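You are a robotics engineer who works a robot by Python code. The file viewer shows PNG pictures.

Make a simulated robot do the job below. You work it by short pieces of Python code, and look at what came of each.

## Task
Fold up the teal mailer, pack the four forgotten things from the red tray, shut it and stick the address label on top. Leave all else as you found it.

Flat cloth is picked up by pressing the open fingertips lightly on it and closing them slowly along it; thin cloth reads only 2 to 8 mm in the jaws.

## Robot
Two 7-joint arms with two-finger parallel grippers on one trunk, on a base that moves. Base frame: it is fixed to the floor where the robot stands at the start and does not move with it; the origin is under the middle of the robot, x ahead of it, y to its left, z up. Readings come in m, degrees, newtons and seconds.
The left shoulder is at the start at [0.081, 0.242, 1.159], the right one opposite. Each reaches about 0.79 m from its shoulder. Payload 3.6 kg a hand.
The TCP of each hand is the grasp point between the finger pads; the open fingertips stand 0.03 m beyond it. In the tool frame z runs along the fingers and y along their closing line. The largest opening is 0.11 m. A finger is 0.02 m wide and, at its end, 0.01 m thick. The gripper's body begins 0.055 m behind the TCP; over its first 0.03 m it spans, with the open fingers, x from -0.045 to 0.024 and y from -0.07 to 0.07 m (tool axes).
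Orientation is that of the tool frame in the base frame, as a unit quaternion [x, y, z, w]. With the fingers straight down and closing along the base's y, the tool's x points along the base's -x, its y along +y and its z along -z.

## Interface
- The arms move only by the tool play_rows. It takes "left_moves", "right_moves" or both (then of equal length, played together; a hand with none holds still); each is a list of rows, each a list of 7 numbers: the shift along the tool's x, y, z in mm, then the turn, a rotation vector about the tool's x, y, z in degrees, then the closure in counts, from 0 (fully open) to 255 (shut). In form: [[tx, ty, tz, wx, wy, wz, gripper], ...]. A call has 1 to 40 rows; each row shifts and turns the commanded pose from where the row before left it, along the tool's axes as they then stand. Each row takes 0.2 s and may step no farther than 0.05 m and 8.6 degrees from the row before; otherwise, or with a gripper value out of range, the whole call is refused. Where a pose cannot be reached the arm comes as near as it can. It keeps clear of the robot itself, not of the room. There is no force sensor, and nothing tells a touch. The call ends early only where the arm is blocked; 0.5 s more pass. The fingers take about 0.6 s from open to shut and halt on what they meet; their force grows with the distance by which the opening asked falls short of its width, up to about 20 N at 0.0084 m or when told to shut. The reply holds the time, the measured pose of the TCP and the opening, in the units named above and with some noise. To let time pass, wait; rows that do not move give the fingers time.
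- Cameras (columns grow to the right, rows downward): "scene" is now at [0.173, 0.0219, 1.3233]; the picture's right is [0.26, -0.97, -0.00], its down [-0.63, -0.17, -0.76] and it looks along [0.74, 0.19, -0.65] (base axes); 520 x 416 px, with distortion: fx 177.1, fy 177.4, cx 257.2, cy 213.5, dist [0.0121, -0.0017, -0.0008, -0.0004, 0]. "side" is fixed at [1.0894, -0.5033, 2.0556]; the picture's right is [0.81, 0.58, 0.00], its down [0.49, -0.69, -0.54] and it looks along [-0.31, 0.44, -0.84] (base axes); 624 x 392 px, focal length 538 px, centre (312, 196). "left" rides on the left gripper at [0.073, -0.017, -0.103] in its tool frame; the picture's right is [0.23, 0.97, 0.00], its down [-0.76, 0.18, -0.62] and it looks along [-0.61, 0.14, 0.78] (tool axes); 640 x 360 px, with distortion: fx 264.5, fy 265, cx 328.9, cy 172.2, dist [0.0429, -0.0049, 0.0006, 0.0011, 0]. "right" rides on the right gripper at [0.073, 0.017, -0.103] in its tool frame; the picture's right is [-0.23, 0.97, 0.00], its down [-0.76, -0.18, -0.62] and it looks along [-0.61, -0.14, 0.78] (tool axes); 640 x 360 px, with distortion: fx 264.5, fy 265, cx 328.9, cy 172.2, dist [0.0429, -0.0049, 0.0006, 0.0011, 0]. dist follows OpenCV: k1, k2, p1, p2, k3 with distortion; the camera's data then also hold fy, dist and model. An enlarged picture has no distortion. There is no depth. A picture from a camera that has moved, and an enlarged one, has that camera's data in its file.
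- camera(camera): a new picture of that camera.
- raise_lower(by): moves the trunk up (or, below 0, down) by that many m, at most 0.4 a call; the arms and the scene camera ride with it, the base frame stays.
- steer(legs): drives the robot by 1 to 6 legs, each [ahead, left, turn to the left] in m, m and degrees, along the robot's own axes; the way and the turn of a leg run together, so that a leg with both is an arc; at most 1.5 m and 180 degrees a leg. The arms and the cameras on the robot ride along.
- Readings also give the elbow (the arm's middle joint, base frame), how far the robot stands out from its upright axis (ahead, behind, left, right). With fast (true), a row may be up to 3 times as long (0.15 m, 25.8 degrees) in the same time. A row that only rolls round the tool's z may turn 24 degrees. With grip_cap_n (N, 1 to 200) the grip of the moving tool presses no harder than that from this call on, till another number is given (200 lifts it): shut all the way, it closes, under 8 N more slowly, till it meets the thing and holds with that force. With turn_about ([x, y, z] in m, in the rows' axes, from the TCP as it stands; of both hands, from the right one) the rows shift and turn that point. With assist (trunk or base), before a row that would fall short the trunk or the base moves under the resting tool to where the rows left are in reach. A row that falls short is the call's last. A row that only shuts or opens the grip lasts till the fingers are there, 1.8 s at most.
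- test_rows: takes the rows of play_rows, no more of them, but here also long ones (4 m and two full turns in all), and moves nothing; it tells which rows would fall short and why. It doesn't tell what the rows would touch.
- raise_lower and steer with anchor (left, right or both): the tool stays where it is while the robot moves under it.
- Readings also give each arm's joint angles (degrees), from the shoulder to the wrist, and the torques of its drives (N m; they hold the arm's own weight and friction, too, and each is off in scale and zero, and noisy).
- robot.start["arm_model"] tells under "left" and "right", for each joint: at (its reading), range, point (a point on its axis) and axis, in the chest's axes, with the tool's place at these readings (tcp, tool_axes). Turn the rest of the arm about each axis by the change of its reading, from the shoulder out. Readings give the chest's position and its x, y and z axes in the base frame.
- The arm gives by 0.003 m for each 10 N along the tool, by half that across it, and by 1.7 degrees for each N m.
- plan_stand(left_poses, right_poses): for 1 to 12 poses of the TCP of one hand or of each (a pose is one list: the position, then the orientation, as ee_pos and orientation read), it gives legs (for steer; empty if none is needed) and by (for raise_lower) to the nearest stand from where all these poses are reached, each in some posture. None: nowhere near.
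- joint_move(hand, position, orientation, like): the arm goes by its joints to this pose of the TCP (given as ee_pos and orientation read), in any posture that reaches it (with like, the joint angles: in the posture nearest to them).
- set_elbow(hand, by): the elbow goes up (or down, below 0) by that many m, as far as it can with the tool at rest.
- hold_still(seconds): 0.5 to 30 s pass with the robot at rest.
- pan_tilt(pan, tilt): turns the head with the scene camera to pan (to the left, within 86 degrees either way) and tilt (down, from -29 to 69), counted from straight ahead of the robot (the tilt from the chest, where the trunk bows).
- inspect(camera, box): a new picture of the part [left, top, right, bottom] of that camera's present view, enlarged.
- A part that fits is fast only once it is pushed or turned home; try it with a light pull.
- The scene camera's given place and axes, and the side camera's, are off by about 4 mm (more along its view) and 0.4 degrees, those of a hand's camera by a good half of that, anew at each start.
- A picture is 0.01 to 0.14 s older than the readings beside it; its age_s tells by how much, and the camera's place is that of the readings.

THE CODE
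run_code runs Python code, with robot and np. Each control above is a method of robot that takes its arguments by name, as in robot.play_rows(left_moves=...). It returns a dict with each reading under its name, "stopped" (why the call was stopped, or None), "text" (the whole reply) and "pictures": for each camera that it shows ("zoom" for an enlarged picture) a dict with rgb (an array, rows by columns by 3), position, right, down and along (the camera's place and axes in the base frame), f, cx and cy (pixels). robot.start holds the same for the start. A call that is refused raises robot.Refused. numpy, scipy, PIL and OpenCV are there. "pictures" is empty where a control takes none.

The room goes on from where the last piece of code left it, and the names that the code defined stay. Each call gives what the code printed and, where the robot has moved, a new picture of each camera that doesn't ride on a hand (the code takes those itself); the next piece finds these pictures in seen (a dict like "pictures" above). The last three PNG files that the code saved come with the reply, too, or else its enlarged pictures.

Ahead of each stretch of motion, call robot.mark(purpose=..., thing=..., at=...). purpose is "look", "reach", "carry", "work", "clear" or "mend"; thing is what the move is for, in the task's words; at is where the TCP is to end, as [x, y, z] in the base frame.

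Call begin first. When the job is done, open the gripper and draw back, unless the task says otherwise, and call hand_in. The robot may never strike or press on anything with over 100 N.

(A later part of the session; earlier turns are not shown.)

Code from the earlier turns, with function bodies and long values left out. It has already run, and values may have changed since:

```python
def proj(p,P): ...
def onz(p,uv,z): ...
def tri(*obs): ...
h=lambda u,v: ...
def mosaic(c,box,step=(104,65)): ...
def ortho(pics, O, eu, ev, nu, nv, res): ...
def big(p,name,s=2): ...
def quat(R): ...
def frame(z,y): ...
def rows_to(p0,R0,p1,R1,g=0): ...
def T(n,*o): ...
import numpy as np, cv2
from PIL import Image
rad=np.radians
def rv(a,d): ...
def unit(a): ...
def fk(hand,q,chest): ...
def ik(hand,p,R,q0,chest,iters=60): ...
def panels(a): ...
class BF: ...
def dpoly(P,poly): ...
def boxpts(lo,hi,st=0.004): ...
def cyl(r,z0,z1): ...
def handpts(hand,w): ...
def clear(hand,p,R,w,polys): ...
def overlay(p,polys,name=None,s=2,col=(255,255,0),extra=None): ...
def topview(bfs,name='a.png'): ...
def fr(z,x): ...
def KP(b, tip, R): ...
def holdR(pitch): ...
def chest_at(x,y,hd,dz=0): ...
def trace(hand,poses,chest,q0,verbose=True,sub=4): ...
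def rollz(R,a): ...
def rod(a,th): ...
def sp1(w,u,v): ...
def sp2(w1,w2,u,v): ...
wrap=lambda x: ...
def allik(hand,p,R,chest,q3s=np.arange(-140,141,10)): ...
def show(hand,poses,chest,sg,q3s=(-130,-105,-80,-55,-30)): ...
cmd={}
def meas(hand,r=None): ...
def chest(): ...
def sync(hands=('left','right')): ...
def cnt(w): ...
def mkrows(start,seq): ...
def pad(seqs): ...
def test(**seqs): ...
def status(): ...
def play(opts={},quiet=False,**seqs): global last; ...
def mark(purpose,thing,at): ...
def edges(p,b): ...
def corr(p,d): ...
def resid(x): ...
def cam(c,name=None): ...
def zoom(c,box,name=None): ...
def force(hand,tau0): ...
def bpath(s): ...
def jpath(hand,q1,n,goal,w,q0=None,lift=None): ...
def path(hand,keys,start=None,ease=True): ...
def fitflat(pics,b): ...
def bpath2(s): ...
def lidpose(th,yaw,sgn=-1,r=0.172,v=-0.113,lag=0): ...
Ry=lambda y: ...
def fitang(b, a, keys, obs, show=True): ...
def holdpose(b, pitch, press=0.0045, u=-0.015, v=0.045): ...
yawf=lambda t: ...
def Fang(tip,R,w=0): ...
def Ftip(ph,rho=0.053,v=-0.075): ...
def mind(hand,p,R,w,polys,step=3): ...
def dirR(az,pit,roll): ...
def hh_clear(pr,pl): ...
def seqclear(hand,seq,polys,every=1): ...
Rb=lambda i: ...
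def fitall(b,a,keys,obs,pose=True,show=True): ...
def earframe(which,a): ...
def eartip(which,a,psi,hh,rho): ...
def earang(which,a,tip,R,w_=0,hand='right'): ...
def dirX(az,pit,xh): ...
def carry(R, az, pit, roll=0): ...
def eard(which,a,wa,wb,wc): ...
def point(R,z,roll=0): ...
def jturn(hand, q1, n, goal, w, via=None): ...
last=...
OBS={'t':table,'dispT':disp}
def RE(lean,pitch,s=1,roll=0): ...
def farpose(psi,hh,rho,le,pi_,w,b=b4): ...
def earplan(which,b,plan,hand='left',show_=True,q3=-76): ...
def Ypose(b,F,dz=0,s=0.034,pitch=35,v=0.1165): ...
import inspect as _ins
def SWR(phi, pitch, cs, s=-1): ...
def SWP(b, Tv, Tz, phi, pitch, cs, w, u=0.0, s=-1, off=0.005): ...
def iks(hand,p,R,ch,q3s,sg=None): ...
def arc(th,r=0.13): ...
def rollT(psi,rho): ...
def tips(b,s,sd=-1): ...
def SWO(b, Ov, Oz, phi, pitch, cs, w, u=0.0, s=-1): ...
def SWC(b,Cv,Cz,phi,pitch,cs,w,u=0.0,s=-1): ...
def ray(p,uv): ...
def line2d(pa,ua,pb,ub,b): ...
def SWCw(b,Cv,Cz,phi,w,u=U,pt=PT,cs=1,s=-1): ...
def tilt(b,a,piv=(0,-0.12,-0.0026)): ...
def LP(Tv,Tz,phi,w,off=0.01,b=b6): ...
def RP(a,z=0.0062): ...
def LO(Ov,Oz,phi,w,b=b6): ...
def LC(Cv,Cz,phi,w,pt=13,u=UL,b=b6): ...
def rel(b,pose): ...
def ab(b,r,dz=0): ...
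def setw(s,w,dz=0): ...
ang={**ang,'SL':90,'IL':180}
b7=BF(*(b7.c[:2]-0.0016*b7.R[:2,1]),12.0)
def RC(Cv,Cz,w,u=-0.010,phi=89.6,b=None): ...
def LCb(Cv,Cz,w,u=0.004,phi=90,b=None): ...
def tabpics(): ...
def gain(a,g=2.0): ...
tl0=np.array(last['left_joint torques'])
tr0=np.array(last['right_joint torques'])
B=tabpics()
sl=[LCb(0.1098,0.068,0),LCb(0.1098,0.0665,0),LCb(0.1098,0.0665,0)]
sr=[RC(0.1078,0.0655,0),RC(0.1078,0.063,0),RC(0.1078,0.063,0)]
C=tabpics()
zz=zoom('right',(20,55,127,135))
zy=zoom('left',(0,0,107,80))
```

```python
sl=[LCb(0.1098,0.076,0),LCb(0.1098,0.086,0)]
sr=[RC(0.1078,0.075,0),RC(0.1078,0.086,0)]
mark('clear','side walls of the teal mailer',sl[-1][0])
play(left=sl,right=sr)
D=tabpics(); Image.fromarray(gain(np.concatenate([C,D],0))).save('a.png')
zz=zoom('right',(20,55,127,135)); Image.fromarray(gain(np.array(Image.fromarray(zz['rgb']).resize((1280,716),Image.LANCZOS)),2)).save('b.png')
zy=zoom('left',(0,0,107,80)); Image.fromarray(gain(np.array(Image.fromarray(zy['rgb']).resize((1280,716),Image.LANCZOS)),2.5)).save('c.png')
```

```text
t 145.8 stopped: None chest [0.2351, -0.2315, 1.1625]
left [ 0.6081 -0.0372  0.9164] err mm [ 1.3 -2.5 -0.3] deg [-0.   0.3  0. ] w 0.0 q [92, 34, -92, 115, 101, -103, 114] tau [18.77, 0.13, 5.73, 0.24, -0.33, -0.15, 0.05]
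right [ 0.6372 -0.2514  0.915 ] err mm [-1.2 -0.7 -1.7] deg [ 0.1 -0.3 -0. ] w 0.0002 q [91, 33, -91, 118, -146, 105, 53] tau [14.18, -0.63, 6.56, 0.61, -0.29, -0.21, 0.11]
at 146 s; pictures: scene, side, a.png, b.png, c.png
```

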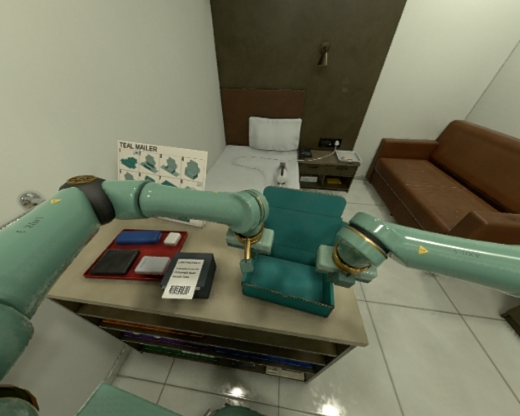

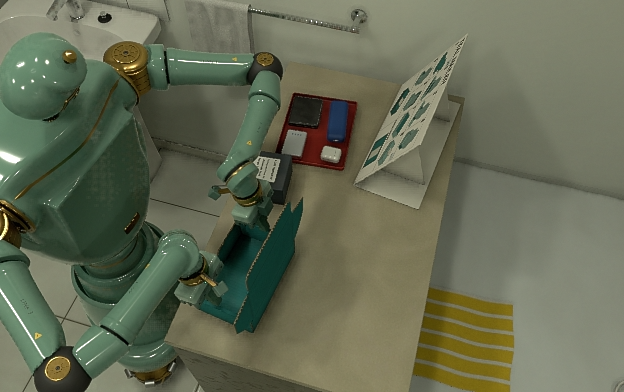

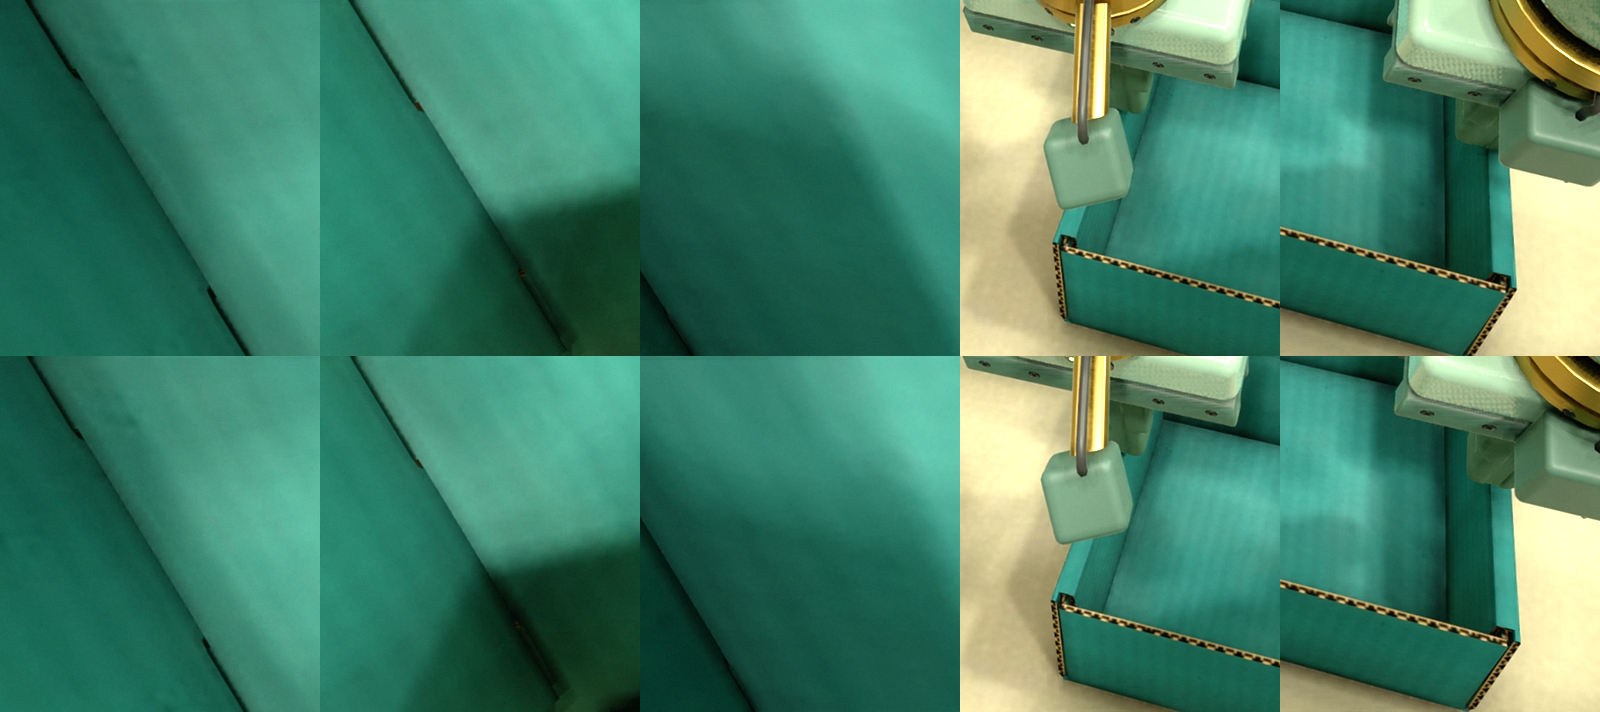

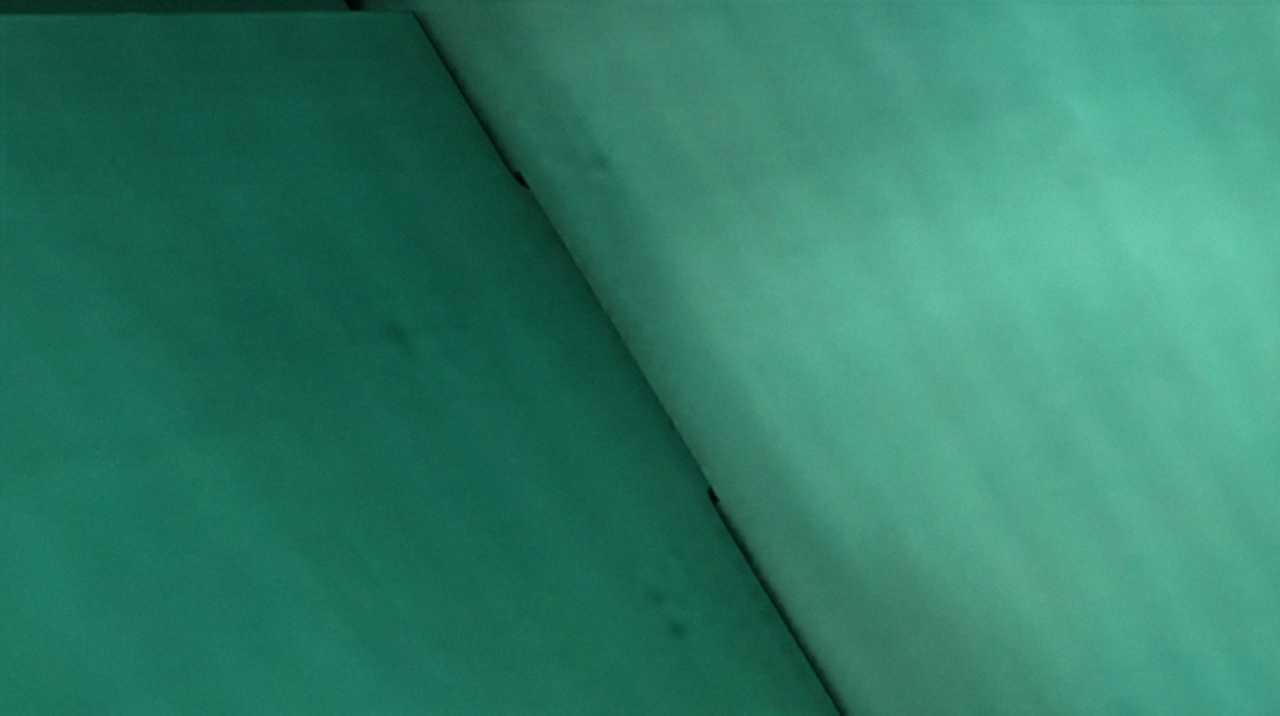

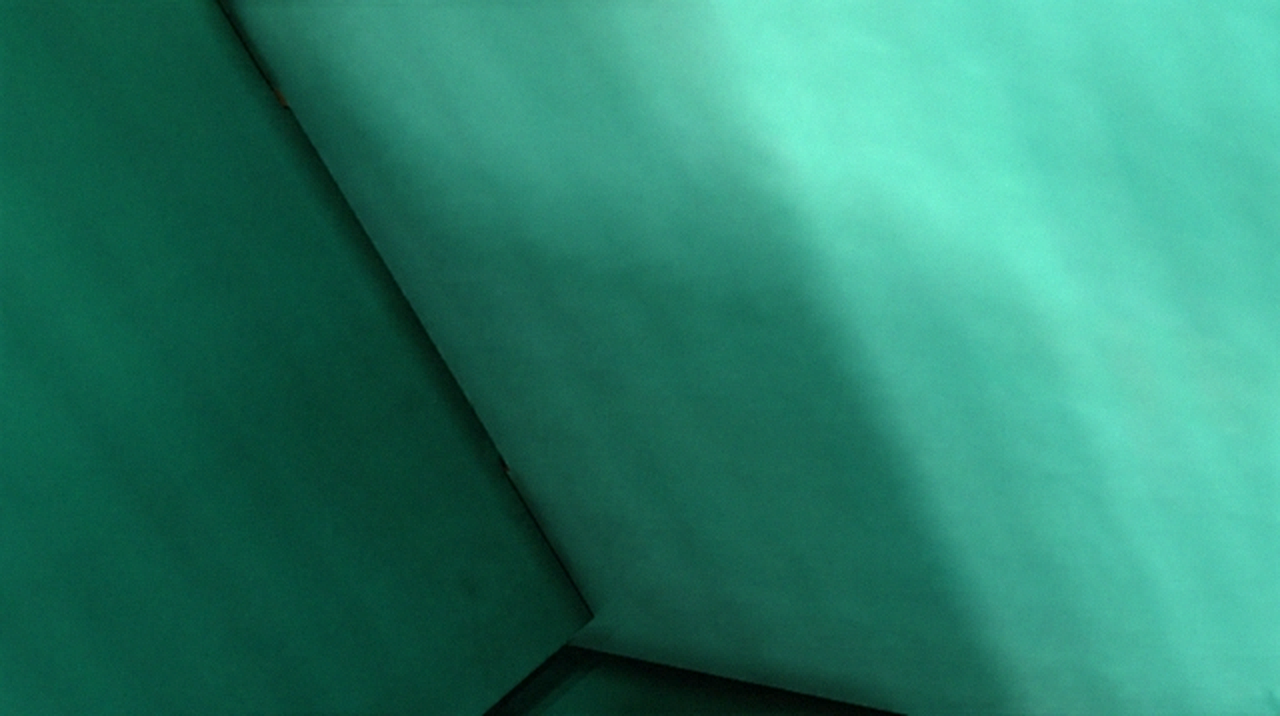

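```python
tl0=np.array(last['left_joint torques'])
sl=[LCb(0.1078,0.076,0),LCb(0.1068,0.068,0),LCb(0.1066,0.064,0),LCb(0.1066,0.064,0)]
mark('work','left side wall of the teal mailer',sl[-1][0])
play(left=sl)
print(force('left',tl0)); p,R=meas('left'); print(b7.inv(p+0.03*R[:,2]).round(4))
zz2=zoom('right',(20,55,127,135))
Image.fromarray(gain(np.array(Image.fromarray(np.concatenate([zz['rgb'][40:330,200:440],zz2['rgb'][40:330,200:440]],1)).resize((1440,870),Image.LANCZOS)),2)).save('a.png')
```

```text
t 146.7 stopped: None chest [0.2327, -0.2321, 1.1626]
left [ 0.6068 -0.0376  0.9021] err mm [-0.7  0.3  7.4] deg [ 0.4 -0.1 -0.1] w 0.0 q [90, 34, -93, 114, 98, -102, 114] tau [7.74, -1.58, 1.04, 0.09, 1.4, 0.82, 0.21]
right [ 0.6356 -0.2518  0.9159] err mm [-2.8 -1.1 -0.8] deg [ 0.1 -0.4 -0. ] w 0.0002 q [91, 33, -91, 118, -146, 105, 53] tau [14.3, -1.08, 6.19, 0.58, -0.28, -0.06, 0.07]
[-0.8  6.2 23.7]
[0.0035 0.1072 0.0714]
at 147 s; pictures: scene, side, a.png
```

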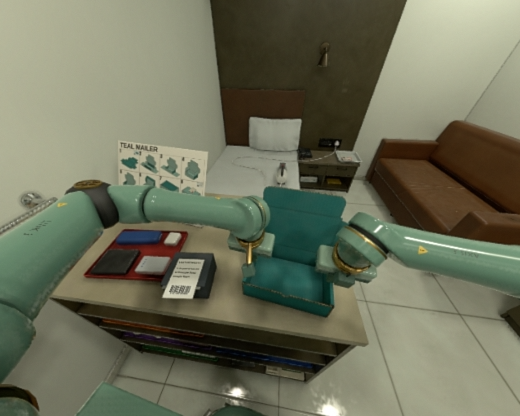

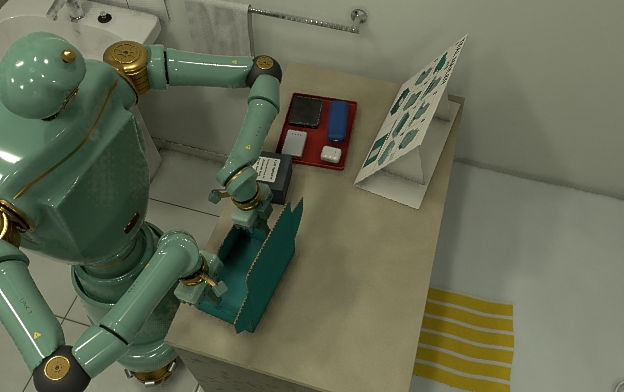

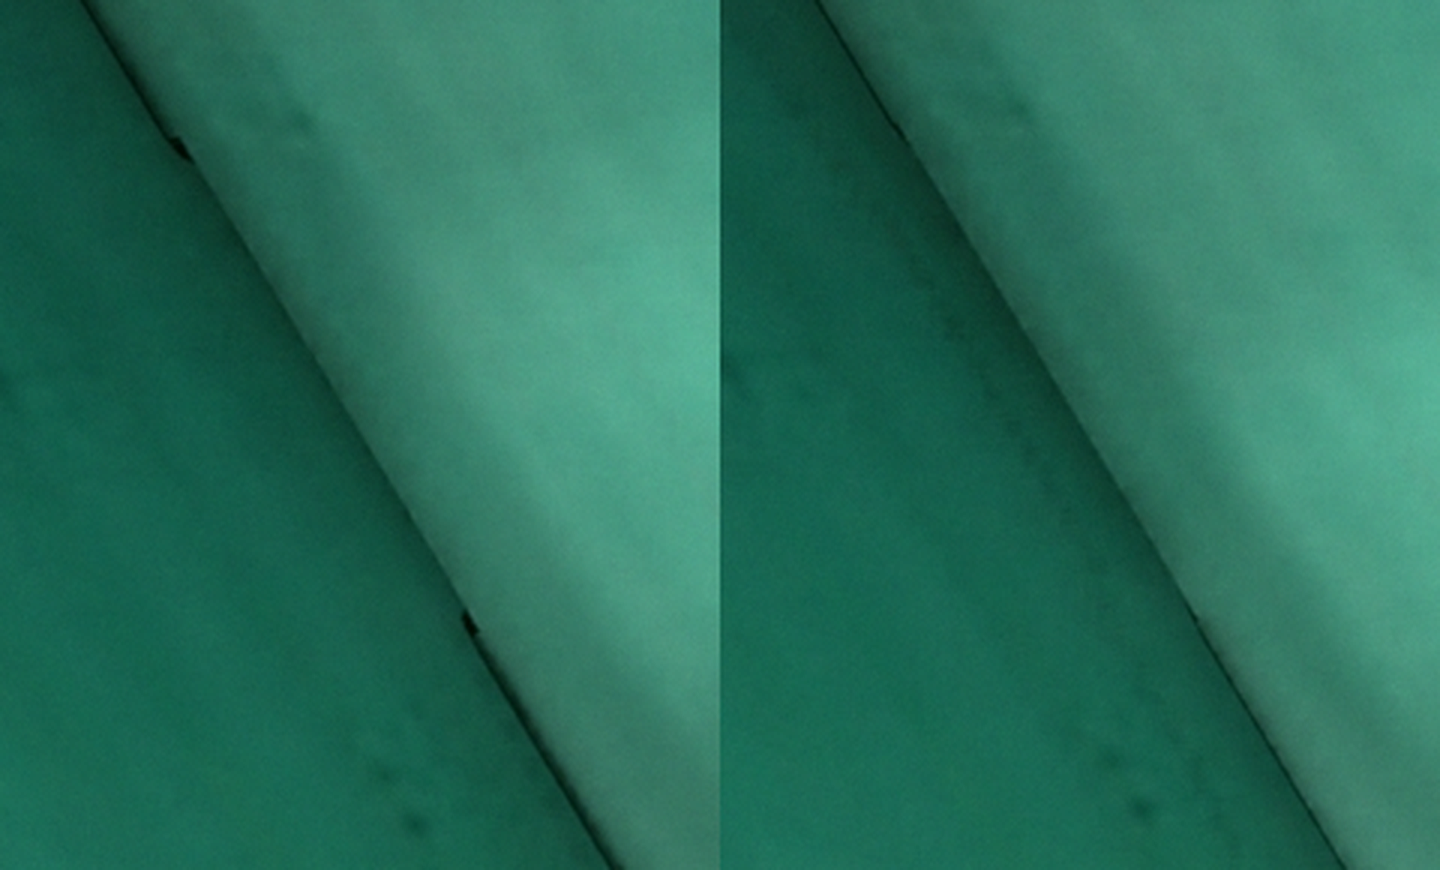

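```python
zy2=zoom('left',(0,0,107,80))
Image.fromarray(gain(np.array(Image.fromarray(np.concatenate([zy2['rgb'][20:310,40:280],zz2['rgb'][40:330,200:440]],1)).resize((1440,870),Image.LANCZOS)),2.5)).save('a.png')
T1=zoom('scene',(78,215,192,295)); T2=zoom('side',(265,85,370,175)); big(T1,'b.png'); big(T2,'c.png')
```

```text
at 147 s; pictures: a.png, b.png, c.png
```

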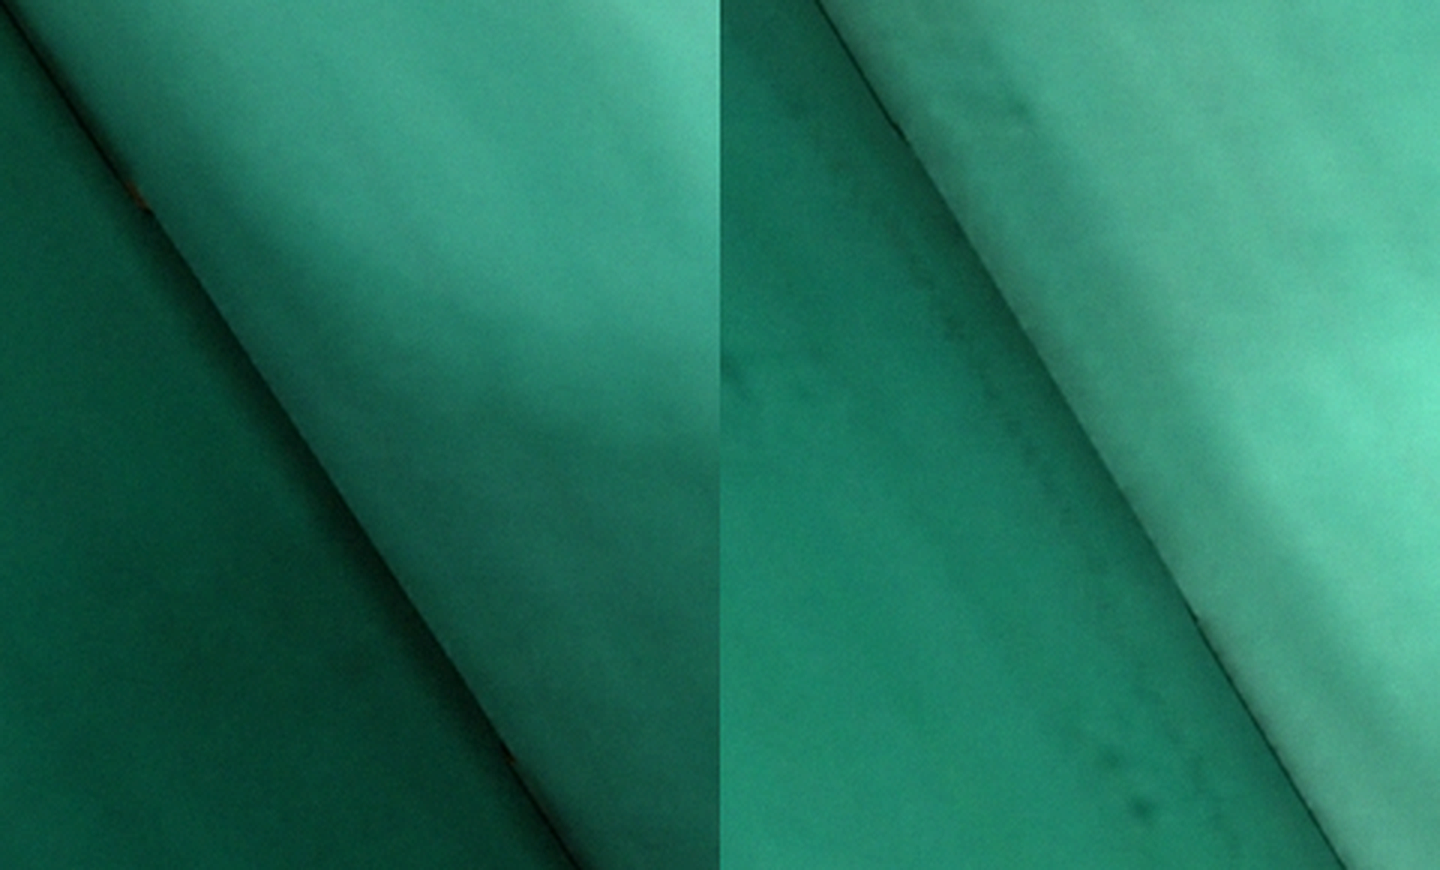

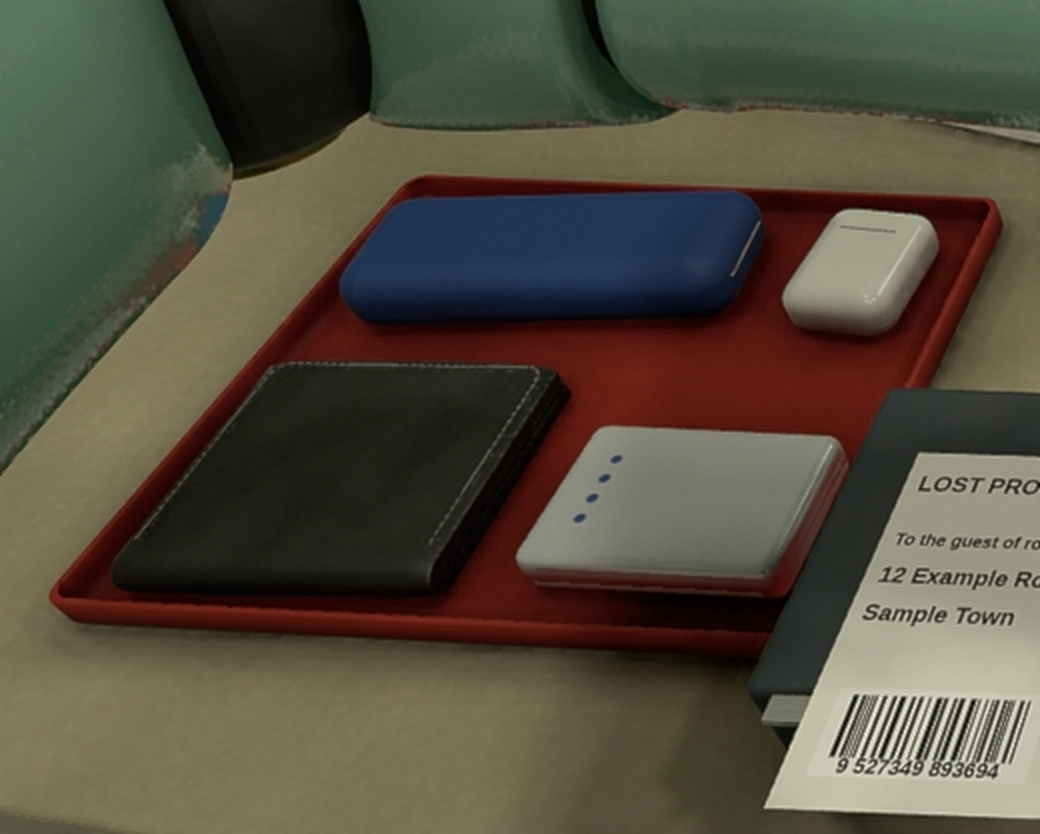

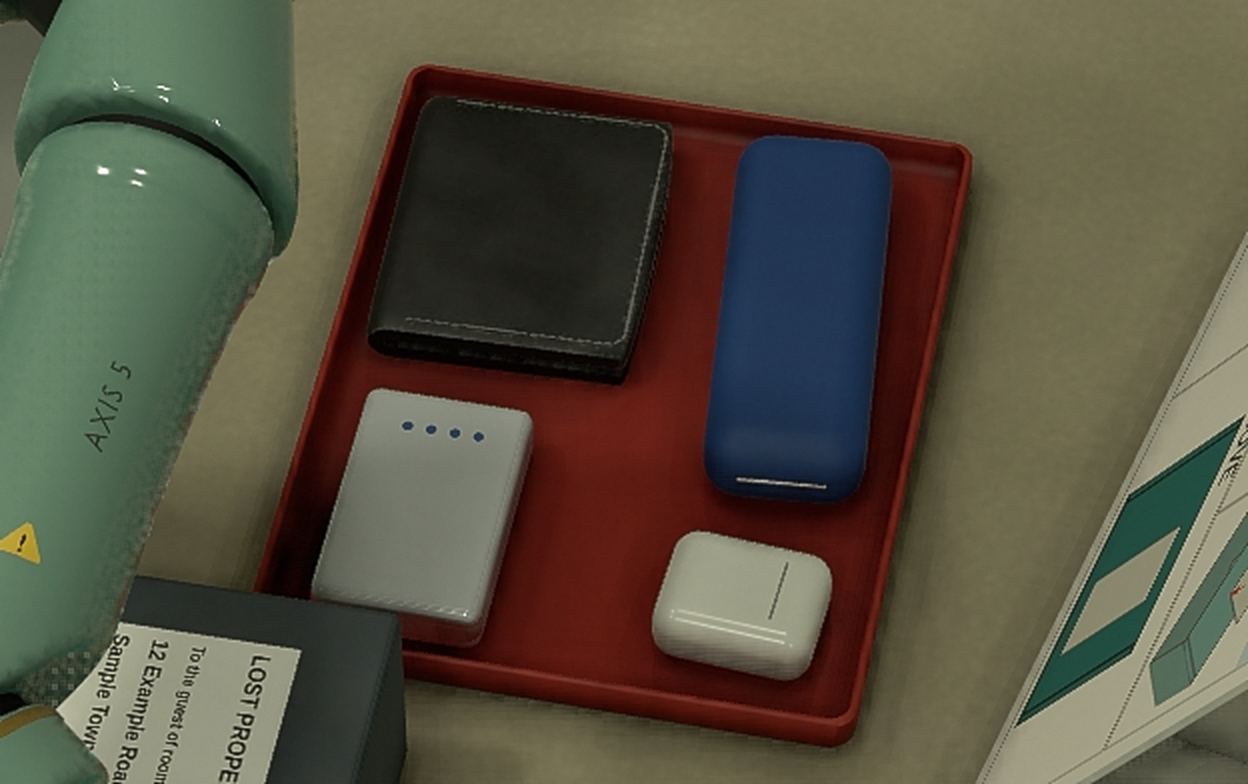

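```python
def T3(a,b_):
    X,r=tri((T1,h(*a)),(T2,h(*b_))); return X.round(4),np.round(r,1).tolist()
for nm,a,b_ in (('pb dot far',(616,459),(479,437)),('pb dot near',(579,518),(407,426)),('wal FR',(539,371),(624,342)),('wal NR',(431,544),(405,319)),('wal FL',(275,366),(665,127)),
  ('ear L',(840,227),(787,563)),('ear R',(895,232),(770,618)),('gl far',(760,222),(826,486)),('gl near',(732,276),(737,479)),('tray FR',(996,202),(850,715)),('tray FL',(418,178),(968,149)),('tray NL',(54,597),(417,69))):
    print(nm,*T3(a,b_))
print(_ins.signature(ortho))
```

```text
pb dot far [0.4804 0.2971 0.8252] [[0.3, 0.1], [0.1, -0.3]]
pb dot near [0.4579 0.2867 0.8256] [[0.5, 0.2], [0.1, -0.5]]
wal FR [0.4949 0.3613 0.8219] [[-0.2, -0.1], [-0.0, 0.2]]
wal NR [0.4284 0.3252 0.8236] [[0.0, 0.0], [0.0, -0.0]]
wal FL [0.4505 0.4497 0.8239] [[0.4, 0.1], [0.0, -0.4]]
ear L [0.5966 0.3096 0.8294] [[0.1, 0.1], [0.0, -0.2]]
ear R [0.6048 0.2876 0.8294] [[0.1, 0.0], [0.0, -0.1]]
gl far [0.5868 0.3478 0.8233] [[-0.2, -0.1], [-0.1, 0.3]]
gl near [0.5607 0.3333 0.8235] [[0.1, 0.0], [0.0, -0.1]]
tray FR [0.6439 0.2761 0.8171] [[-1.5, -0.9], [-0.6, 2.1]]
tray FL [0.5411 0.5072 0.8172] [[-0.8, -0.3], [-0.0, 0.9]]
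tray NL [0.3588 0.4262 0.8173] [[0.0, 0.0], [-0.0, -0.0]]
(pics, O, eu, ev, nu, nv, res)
at 147 s; pictures: none, as the robot has not moved
```

```python
def slab(c,hd,L,Wd,z0,z1,r=0.0):
    a=np.array([np.cos(rad(hd)),np.sin(rad(hd))]); b=np.array([-a[1],a[0]]); pts=[]
    for sa,sb,t0 in ((1,1,0),(-1,1,90),(-1,-1,180),(1,-1,270)):
        for t in (0,30,60,90):
            pts.append(np.array(c)+a*(sa*(Wd/2-r)+r*np.cos(rad(t0+t)))+b*(sb*(L/2-r)+r*np.sin(rad(t0+t))))
    return [np.c_[pts,np.full(len(pts),z)] for z in (z0,z1)]
def tf(P): 
    a=np.array([np.cos(rad(24)),np.sin(rad(24))]); return np.round([(P[:2]-[0.3588,0.4262])@a,(P[:2]-[0.3588,0.4262])@[-a[1],a[0]]],4)
for nm,z,pts in (('wallet',0.8225,((425,98),(672,122),(628,360),(370,330))),('pb',0.824,((368,388),(535,410),(482,626),(310,598))),('gl',0.8234,((741,170),(891,185),(866,460),(705,450),(815,140),(785,500))),('ear',0.8167,((668,562),(832,592),(816,655),(653,622),(755,543),(730,668)))):
    print(nm,[tf(onz(T2,h(*u),z)).tolist() for u in pts])
IT={'wallet':dict(c=(0.4433,0.3835),hd=25.5,L=0.108,W=0.091,z=0.8235,r=0.002),'pb':dict(c=(0.4835,0.2600),hd=24.5,L=0.092,W=0.061,z=0.8255,r=0.005),
    'gl':dict(c=(0.538,0.409),hd=28.5,L=0.155,W=0.058,z=0.843,r=0.012),'ear':dict(c=(0.588,0.293),hd=20.5,L=0.046,W=0.060,z=0.8294,r=0.01)}
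def itpolys(IT,z0=0.804):
    out={}
    for k,d in IT.items():
        lo,hi=slab(d['c'],d['hd'],d['L'],d['W'],z0,d['z'],d['r'])
        if k in('gl','ear'): out[k+'m']=(lo+hi)/2
        else: out[k+'0']=lo; out[k+'1']=hi
    return out
overlay(T1,itpolys(IT),'a.png'); overlay(T2,itpolys(IT),'b.png')
```

```text
wallet [[0.007, -0.018], [0.0952, -0.0121], [0.1009, -0.1226], [0.0116, -0.1268]]
pb [[0.017, -0.1533], [0.0745, -0.1516], [0.0759, -0.2444], [0.018, -0.2443]]
gl [[0.1233, -0.0305], [0.176, -0.0272], [0.1877, -0.1506], [0.1339, -0.1569], [0.1463, -0.0115], [0.164, -0.1727]]
ear [[0.1297, -0.2009], [0.1853, -0.2026], [0.1845, -0.2292], [0.1295, -0.2264], [0.1567, -0.1874], [0.1578, -0.24]]
at 147 s; pictures: a.png, b.png
```

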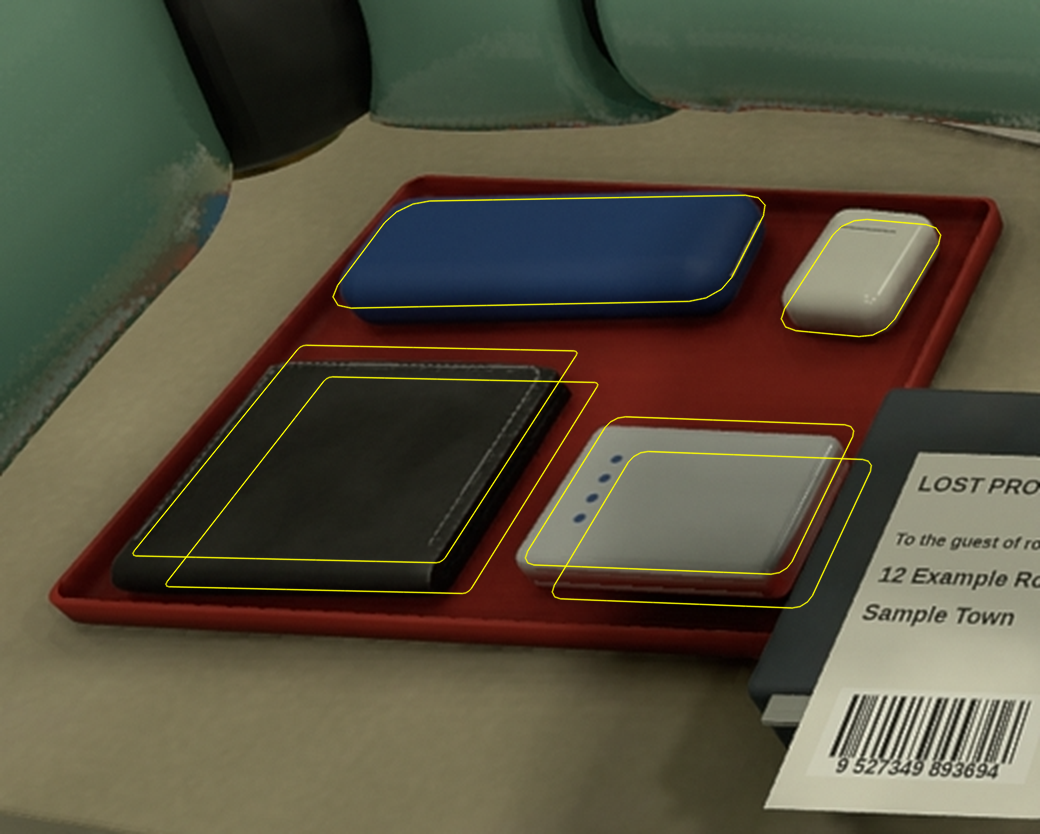

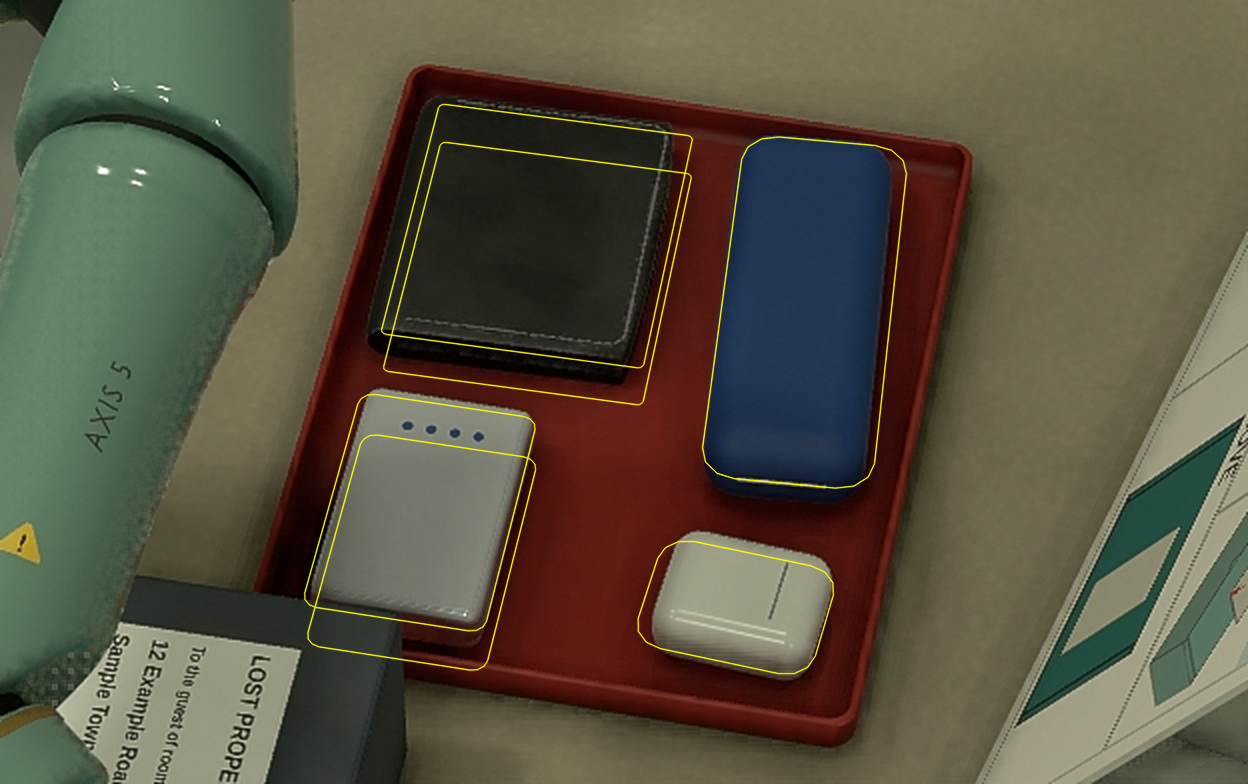

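```python
print(T3((571,395),(624,383)), T3((556,371),(629,357)))
ta=np.array([np.cos(rad(24)),np.sin(rad(24))]); tb=np.array([-ta[1],ta[0]])
def tw(a,b): return tuple(np.array([0.3588,0.4262])+a*ta+b*tb)
IT={'wallet':dict(c=tw(0.0530,-0.0680),hd=27.2,L=0.107,W=0.089,z=0.8230,r=0.002),'pb':dict(c=tw(0.0465,-0.1975),hd=25.0,L=0.090,W=0.058,z=0.8252,r=0.005),
    'gl':dict(c=tw(0.1552,-0.0920),hd=29.2,L=0.153,W=0.054,z=0.840,r=0.012),'ear':dict(c=tw(0.1573,-0.2135),hd=22,L=0.046,W=0.056,z=0.8294,r=0.01)}
overlay(T1,itpolys(IT,0.807),'a.png'); overlay(T2,itpolys(IT,0.807),'b.png')
for k,d in IT.items(): print(k,np.round(d['c'],4))
```

```text
(array([0.4979, 0.3572, 0.8061]), [[-0.3, -0.1], [-0.1, 0.3]]) (array([0.4987, 0.3588, 0.819 ]), [[-0.2, -0.1], [-0.0, 0.3]])
wallet [0.4349 0.3856]
pb [0.4816 0.2647]
gl [0.538  0.4053]
ear [0.5893 0.2951]
at 147 s; pictures: a.png, b.png
```

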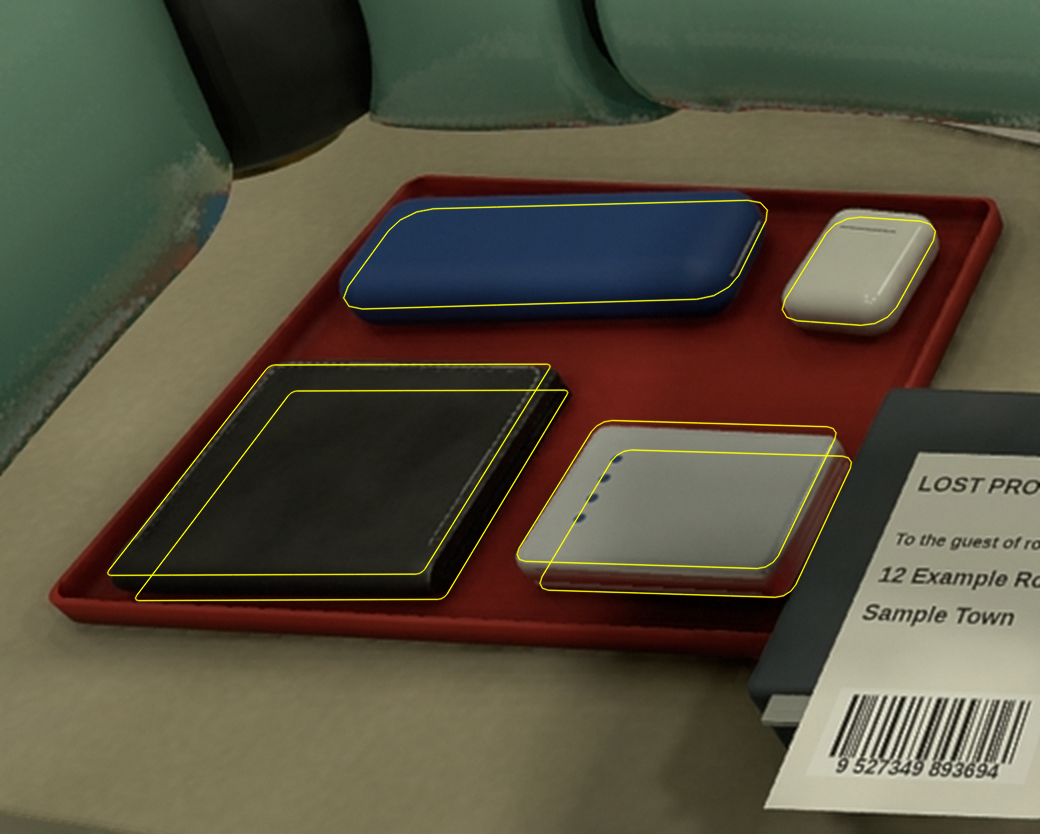

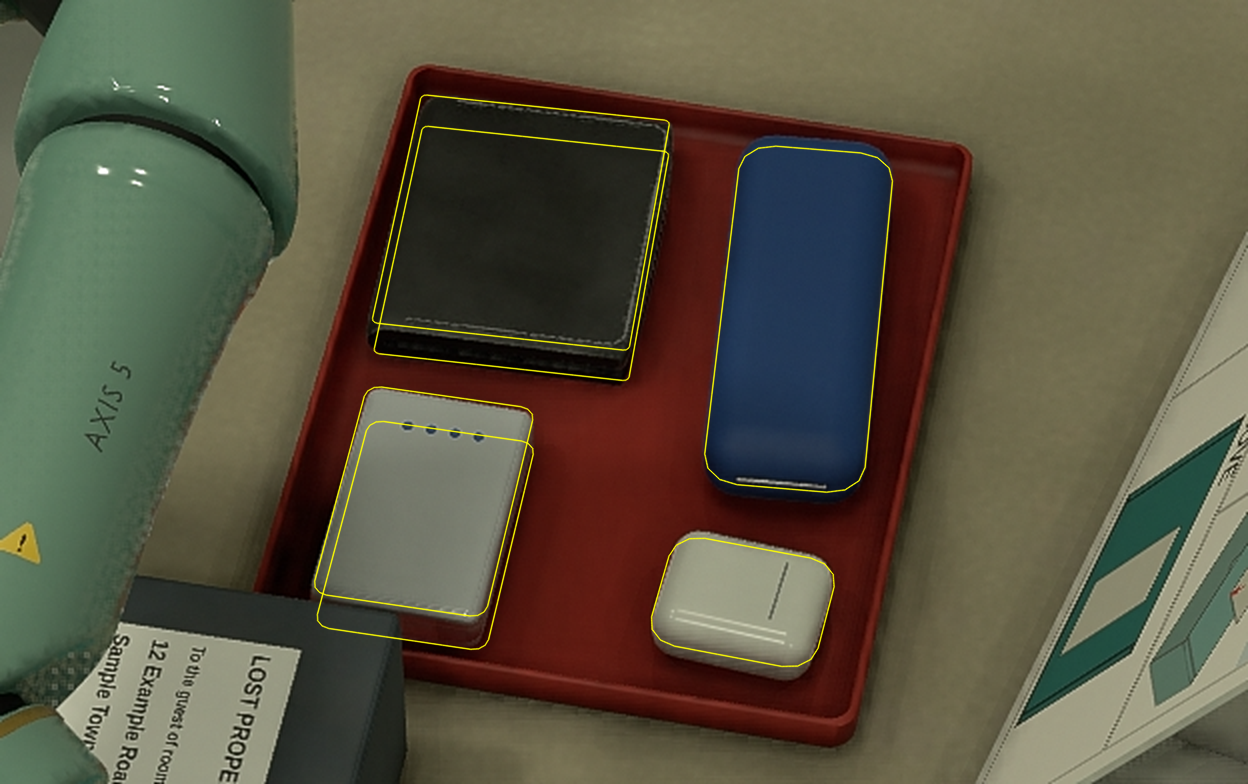

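```python
IT['wallet'].update(c=tw(0.0525,-0.0690),W=0.090,L=0.108); IT['pb'].update(c=tw(0.0460,-0.1985))
def DN(az,pitch=0,paz=0):
    # fingers down (leaning by pitch toward azimuth paz), camera toward azimuth az
    z=[np.sin(rad(pitch))*np.cos(rad(paz)),np.sin(rad(pitch))*np.sin(rad(paz)),-np.cos(rad(pitch))]
    R0=fr([0,0,-1],[np.cos(rad(az)),np.sin(rad(az)),0]); return point(R0,z)
def TP(tip,R,w): return (np.array(tip,float)-0.03*R[:,2],R,w)
ch=chest()
for k,d in IT.items():
    for nm,az in (('right',d['hd']-90),('left',d['hd']+90),('near',d['hd']+180)):
        p,R,_=TP([*d['c'],0.809],DN(az),0); print(k,nm,iks('left',p,R,ch,[-95,-70],-1))
for nm,az in (('right',-78),('left',102),('near',192)):
    for uv in ((-0.005,-0.041),(0.012,0.059)):
        p,R,_=TP(b7.p(*uv,0.003),DN(az),0); print('box',uv,nm,iks('left',p,R,ch,[-95,-70],-1))
HL=np.array([0.079,0,0.0714])
def lidax(lam): return np.array([-np.sin(rad(lam)),0,np.cos(rad(lam))]),np.array([-np.cos(rad(lam)),0,-np.sin(rad(lam))])
def DF(b,s,lam,de,w,r=0.078,ss=0.047,al=35,back=0.0,vc=0.1072,H=None):
    er,en=lidax(lam); es=s*np.cos(rad(de))*np.array([0,1,0])+np.sin(rad(de))*en
    z=-np.cos(rad(al))*er-np.sin(rad(al))*es; x=np.sin(rad(al))*er-np.cos(rad(al))*es
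    tip=(HL if H is None else H)+[0,s*vc,0]+r*er+ss*es-back*z
    return (*KP(b,tip,fr(z,x)),w)
for hnd,s in (('left',1),('right',-1)):
    for lam,de in ((-2,0),(-2,45),(-2,92),(22,92),(47,92)):
        p,R,_=DF(b7,s,lam,de,0); print(hnd,lam,de,iks(hnd,p,R,ch,[-95,-70,-45]))
```

```text
wallet right [[81, 87, -95, 91, 111, -79, 132], [58, 87, -70, 91, 110, -80, 132]]
wallet left [[81, 87, -95, 91, 111, -79, -48], [58, 87, -70, 91, 110, -80, -48]]
wallet near [[81, 87, -95, 91, 111, -79, 42], [58, 87, -70, 91, 110, -80, 42]]
pb right [[82, 80, -95, 108, 104, -83, 157], [60, 79, -70, 108, 103, -89, 158]]
pb left [[82, 80, -95, 108, 104, -83, -23], [60, 79, -70, 108, 103, -89, -22]]
pb near [[82, 80, -95, 108, 104, -83, 67], [60, 79, -70, 108, 103, -89, 68]]
gl right [[85, 68, -95, 65, 117, -84, 129], [69, 67, -70, 65, 111, -93, 132]]
gl left [[85, 68, -95, 65, 117, -84, -51], [69, 67, -70, 65, 111, -93, -48]]
gl near [[85, 68, -95, 65, 117, -84, 39], [69, 67, -70, 65, 111, -93, 42]]
ear right [[87, 61, -95, 79, 112, -86, 144], [70, 60, -70, 79, 107, -97, 147]]
ear left [[87, 61, -95, 79, 112, -86, -36], [70, 60, -70, 79, 107, -97, -33]]
ear near [[87, 61, -95, 79, 112, -86, 54], [70, 60, -70, 79, 107, -97, 57]]
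box (-0.005, -0.041) right [[84, 4, -95, 81, 105, -98, -162], [65, 2, -70, 81, 96, -125, -157]]
box (0.012, 0.059) right [[85, 21, -95, 92, 105, -96, -168], [66, 19, -70, 92, 100, -121, -163]]
box (-0.005, -0.041) left [[84, 5, -95, 81, 105, -98, 18], [65, 2, -70, 81, 96, -125, 23]]
box (0.012, 0.059) left [[85, 21, -95, 92, 105, -96, 12], [66, 19, -70, 92, 100, -121, 17]]
box (-0.005, -0.041) near [[84, 5, -95, 81, 105, -98, 108], [65, 2, -70, 81, 96, -125, 113]]
box (0.012, 0.059) near [[85, 21, -95, 92, 105, -96, 102], [66, 19, -70, 92, 100, -121, 107]]
left -2 0 [[100, 46, -95, 85, 143, -77, 144], [100, 46, -95, 85, -81, 77, -80], [83, 44, -70, 85, 134, -92, 155], [83, 44, -70, 85, -101, 92, -80], [69, 37, -45, 85, 128, -111, 165], [69, 37, -45, 85, -124, 111, -87]]
left -2 45 [[100, 55, -95, 119, 93, -63, -140], [100, 55, -95, 119, -121, 63, 6], [79, 53, -70, 119, 94, -78, -139], [79, 53, -70, 119, -130, 78, -3], [60, 45, -45, 119, 95, -98, -137], [60, 45, -45, 119, -145, 98, -17]]
left -2 92 [[100, 34, -95, 124, 88, -106, -53], [100, 34, -95, 124, -159, 106, 60], [77, 32, -70, 124, 91, -130, -53], [77, 32, -70, 124, 177, 130, 33], [54, 19, -45, 124, 97, -163, -50], [54, 19, -45, 124, 130, 163, -17]]
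left 22 92 [[77, 34, -95, 137, 54, -129, -36], [77, 34, -95, 137, 141, 129, 51], [51, 31, -70, 137, 42, -130, -59], [51, 31, -70, 137, 128, 130, 26], [25, 16, -45, 137, 21, -120, -96], [25, 16, -45, 137, 119, 120, 3]]
left 47 92 [[49, 35, -95, 128, -6, -118, -48], [49, 35, -95, 128, 94, 118, 52], [25, 32, -70, 128, -25, -95, -73], [25, 32, -70, 128, 97, 95, 50], [2, 18, -45, 128, -41, -67, -99], [2, 18, -45, 128, 102, 67, 45]]
right -2 0 [[100, 45, -95, 85, 142, -77, 145], [100, 45, -95, 85, -81, 77, -78], [83, 43, -70, 85, 133, -91, 156], [83, 43, -70, 85, -101, 91, -79], [69, 36, -45, 85, 127, -111, 166], [69, 36, -45, 85, -125, 111, -85]]
right -2 45 [[100, 53, -95, 118, 93, -63, -137], [100, 53, -95, 118, -122, 63, 8], [79, 51, -70, 118, 93, -79, -137], [79, 51, -70, 118, -132, 79, -2], [60, 43, -45, 118, 94, -99, -135], [60, 43, -45, 118, -147, 99, -16]]
right -2 92 [[100, 32, -95, 123, 89, -107, -52], [100, 32, -95, 123, -159, 107, 61], [77, 29, -70, 123, 91, -132, -52], [77, 29, -70, 123, 175, 132, 32], [54, 16, -45, 123, 98, -167, -47], [54, 16, -45, 123, 124, 167, -22]]
right 22 92 [[77, 32, -95, 136, 56, -131, -34], [77, 32, -95, 136, 140, 131, 50], [51, 29, -70, 136, 42, -132, -59], [51, 29, -70, 136, 126, 132, 24], [24, 13, -45, 136, 18, -119, -98], [24, 13, -45, 136, 117, 119, 1]]
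right 47 92 [[49, 32, -95, 127, -5, -120, -48], [49, 32, -95, 127, 94, 120, 51], [25, 30, -70, 127, -26, -96, -74], [25, 30, -70, 127, 96, 96, 49], [1, 15, -45, 127, -43, -66, -101], [1, 15, -45, 127, 102, 66, 43]]
at 147 s; pictures: none, as the robot has not moved
```

```python
def ax(hd): return np.array([np.cos(rad(hd)),np.sin(rad(hd)),0]),np.array([-np.sin(rad(hd)),np.cos(rad(hd)),0])
d=IT['wallet']; wa,wb=ax(d['hd']); Rw=DN(d['hd']+90); cW=np.array([*d['c'],0])-0.008*wb
pL,RL,_=cmd['left']
kl=[(*LCb(0.1066,0.085,0)[:2],0,2),(*TP([0.585,0.01,0.935],DN(183,10,12),0.02),3),(*TP([0.48,0.26,0.925],DN(138),0.09),6),(*TP(cW+[0,0,0.852],Rw,0.097),5)]
sl=path('left',kl)
def RS(tip,phi=45,pitch=0,w=0.0,b=None):
    z0=np.array([0,np.cos(rad(phi)),-np.sin(rad(phi))]); x=np.array([0,np.sin(rad(phi)),np.cos(rad(phi))])
    R=rv([0,-1,0],pitch)@fr(z0,x); return (*KP(b or b7,np.array(tip,float),R),w)
print(RS([0,0,0],90,20)[1][:,2])
sr0=[RC(0.1066,0.076,0),RC(0.1056,0.067,0),RC(0.1054,0.0615,0),RC(0.1054,0.0615,0)]
sl0=sl[:4]
kr=[(*RC(0.1056,0.09,0),2),(*RS([0.0,-0.20,0.17],55,6),10),(*RS([0.085,-0.215,0.195],45,0),3)]
sr=path('right',kr,start=sr0[-1]); print(len(sl),len(sr))
P=b7.polys(ang); BX={k:P[k] for k in ('F','B','lid','tuck','dL','dR','SL','SR')}
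seqclear('right',sr,BX); seqclear('left',sl,{**BX,**OBS},every=2)
test(left=sl+[sl[-1]]*max(0,4+len(sr)-len(sl)),right=sr0+sr+[sr[-1]]*max(0,len(sl)-4-len(sr)))
```

```text
[ 0.33454618  0.07110999 -0.93969262]
17 20
0:SR.4/lid.15 1:SR.16/tuck.15 2:SR.24/tuck.16 3:SR.31/tuck.18 4:SR.37/tuck.21 5:SR.42/tuck.26 6:SR.48/tuck.33 7:SR.55/tuck.42 8:SR.62/tuck.52 9:SR.71/tuck.63 10:dR.77/tuck.74 11:dR.77/tuck.83 12:dR.77/dR.87 13:dR.77/dR.90 14:dR.77/dR.93 15:dR.76/dR.95 16:dR.73/dR.98 17:dR.54/dR.105 18:dR.36/dR.116 19:dR.40/dR.124
0:SL.1/lid.50 2:SL.29/dL.52 4:SL.64/dL.69 6:label.57/dL.91 8:label.52/label.140 10:dispT.53/dispT.137 12:dispT.96/dispT.141 14:t.79/dispT.154 16:t.52/t.137
left_moves 24 max step 45 mm 7.6 deg
right_moves 24 max step 41 mm 8.4 deg
every row is in reach
at 147 s; pictures: scene, side
```

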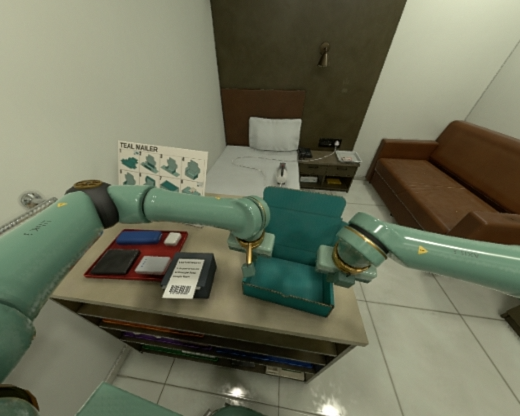

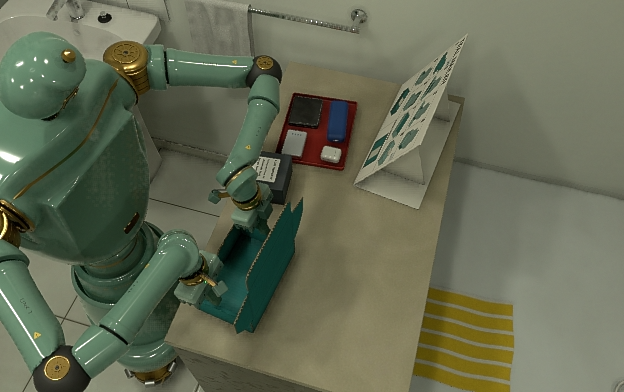

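```python
mark('work','right side wall of the teal mailer',sr0[-1][0])
play(right=sr0)
zy3=zoom('left',(0,0,107,80))
Image.fromarray(gain(np.array(Image.fromarray(np.concatenate([zy2['rgb'][20:310,40:280],zy3['rgb'][20:310,40:280]],1)).resize((1440,870),Image.LANCZOS)),2.5)).save('a.png')
n=max(len(sl),len(sr))
kl[2]=(*kl[2][:3],7); kl[3]=(*kl[3][:3],7); sl=path('left',kl); n=max(len(sl),len(sr))
mark('reach','wallet',sl[-1][0])
play(left=sl+[sl[-1]]*(n-len(sl)),right=sr+[sr[-1]]*(n-len(sr)))
pl=cam('left'); 
rim=np.array([[*tw(a,b),0.817] for a,b in ((0,0),(0.1995,0),(0.1995,-0.253),(0,-0.253))])
overlay(pl,{**itpolys(IT,0.806),'rim':rim},'b.png')
z1=zoom('scene',(210,170,420,340)); overlay(z1,b7.polys(ang),'c.png')
```

```text
t 147.5 stopped: None chest [0.2312, -0.2329, 1.1624]
left [ 0.6066 -0.0377  0.9021] err mm [-0.9  0.2  7.4] deg [ 0.6 -0.3 -0. ] w 0.0 q [90, 34, -93, 114, 98, -102, 114] tau [6.51, -1.32, 0.48, 0.57, 2.07, 1.1, 0.22]
right [ 0.6365 -0.2494  0.9028] err mm [-1.4 -1.1 10.6] deg [-0.  -0.9 -0.3] w 0.0002 q [89, 32, -92, 117, -148, 104, 54] tau [5.82, -1.93, -1.15, 0.11, 0.87, 0.04, 0.22]
t 152.2 stopped: None chest [0.2358, -0.2322, 1.161]
left [0.4382 0.3776 0.8806] err mm [-0.3  0.2 -1.4] deg [0.1 0.4 0.3] w 0.0971 q [78, 90, -84, 96, 114, -89, -42] tau [10.21, 7.45, 5.38, -0.48, -0.07, -0.07, 0.11]
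right [ 0.7633 -0.3555  1.0196] err mm [-1.3 -0.6  1.9] deg [ 0.  -0.1  0. ] w 0.0002 q [93, 54, -80, 83, -79, 87, -92] tau [15.91, -0.45, 7.25, 0.74, 0.62, 0.16, 0.04]
at 152 s; pictures: scene, side, a.png, b.png, c.png
```

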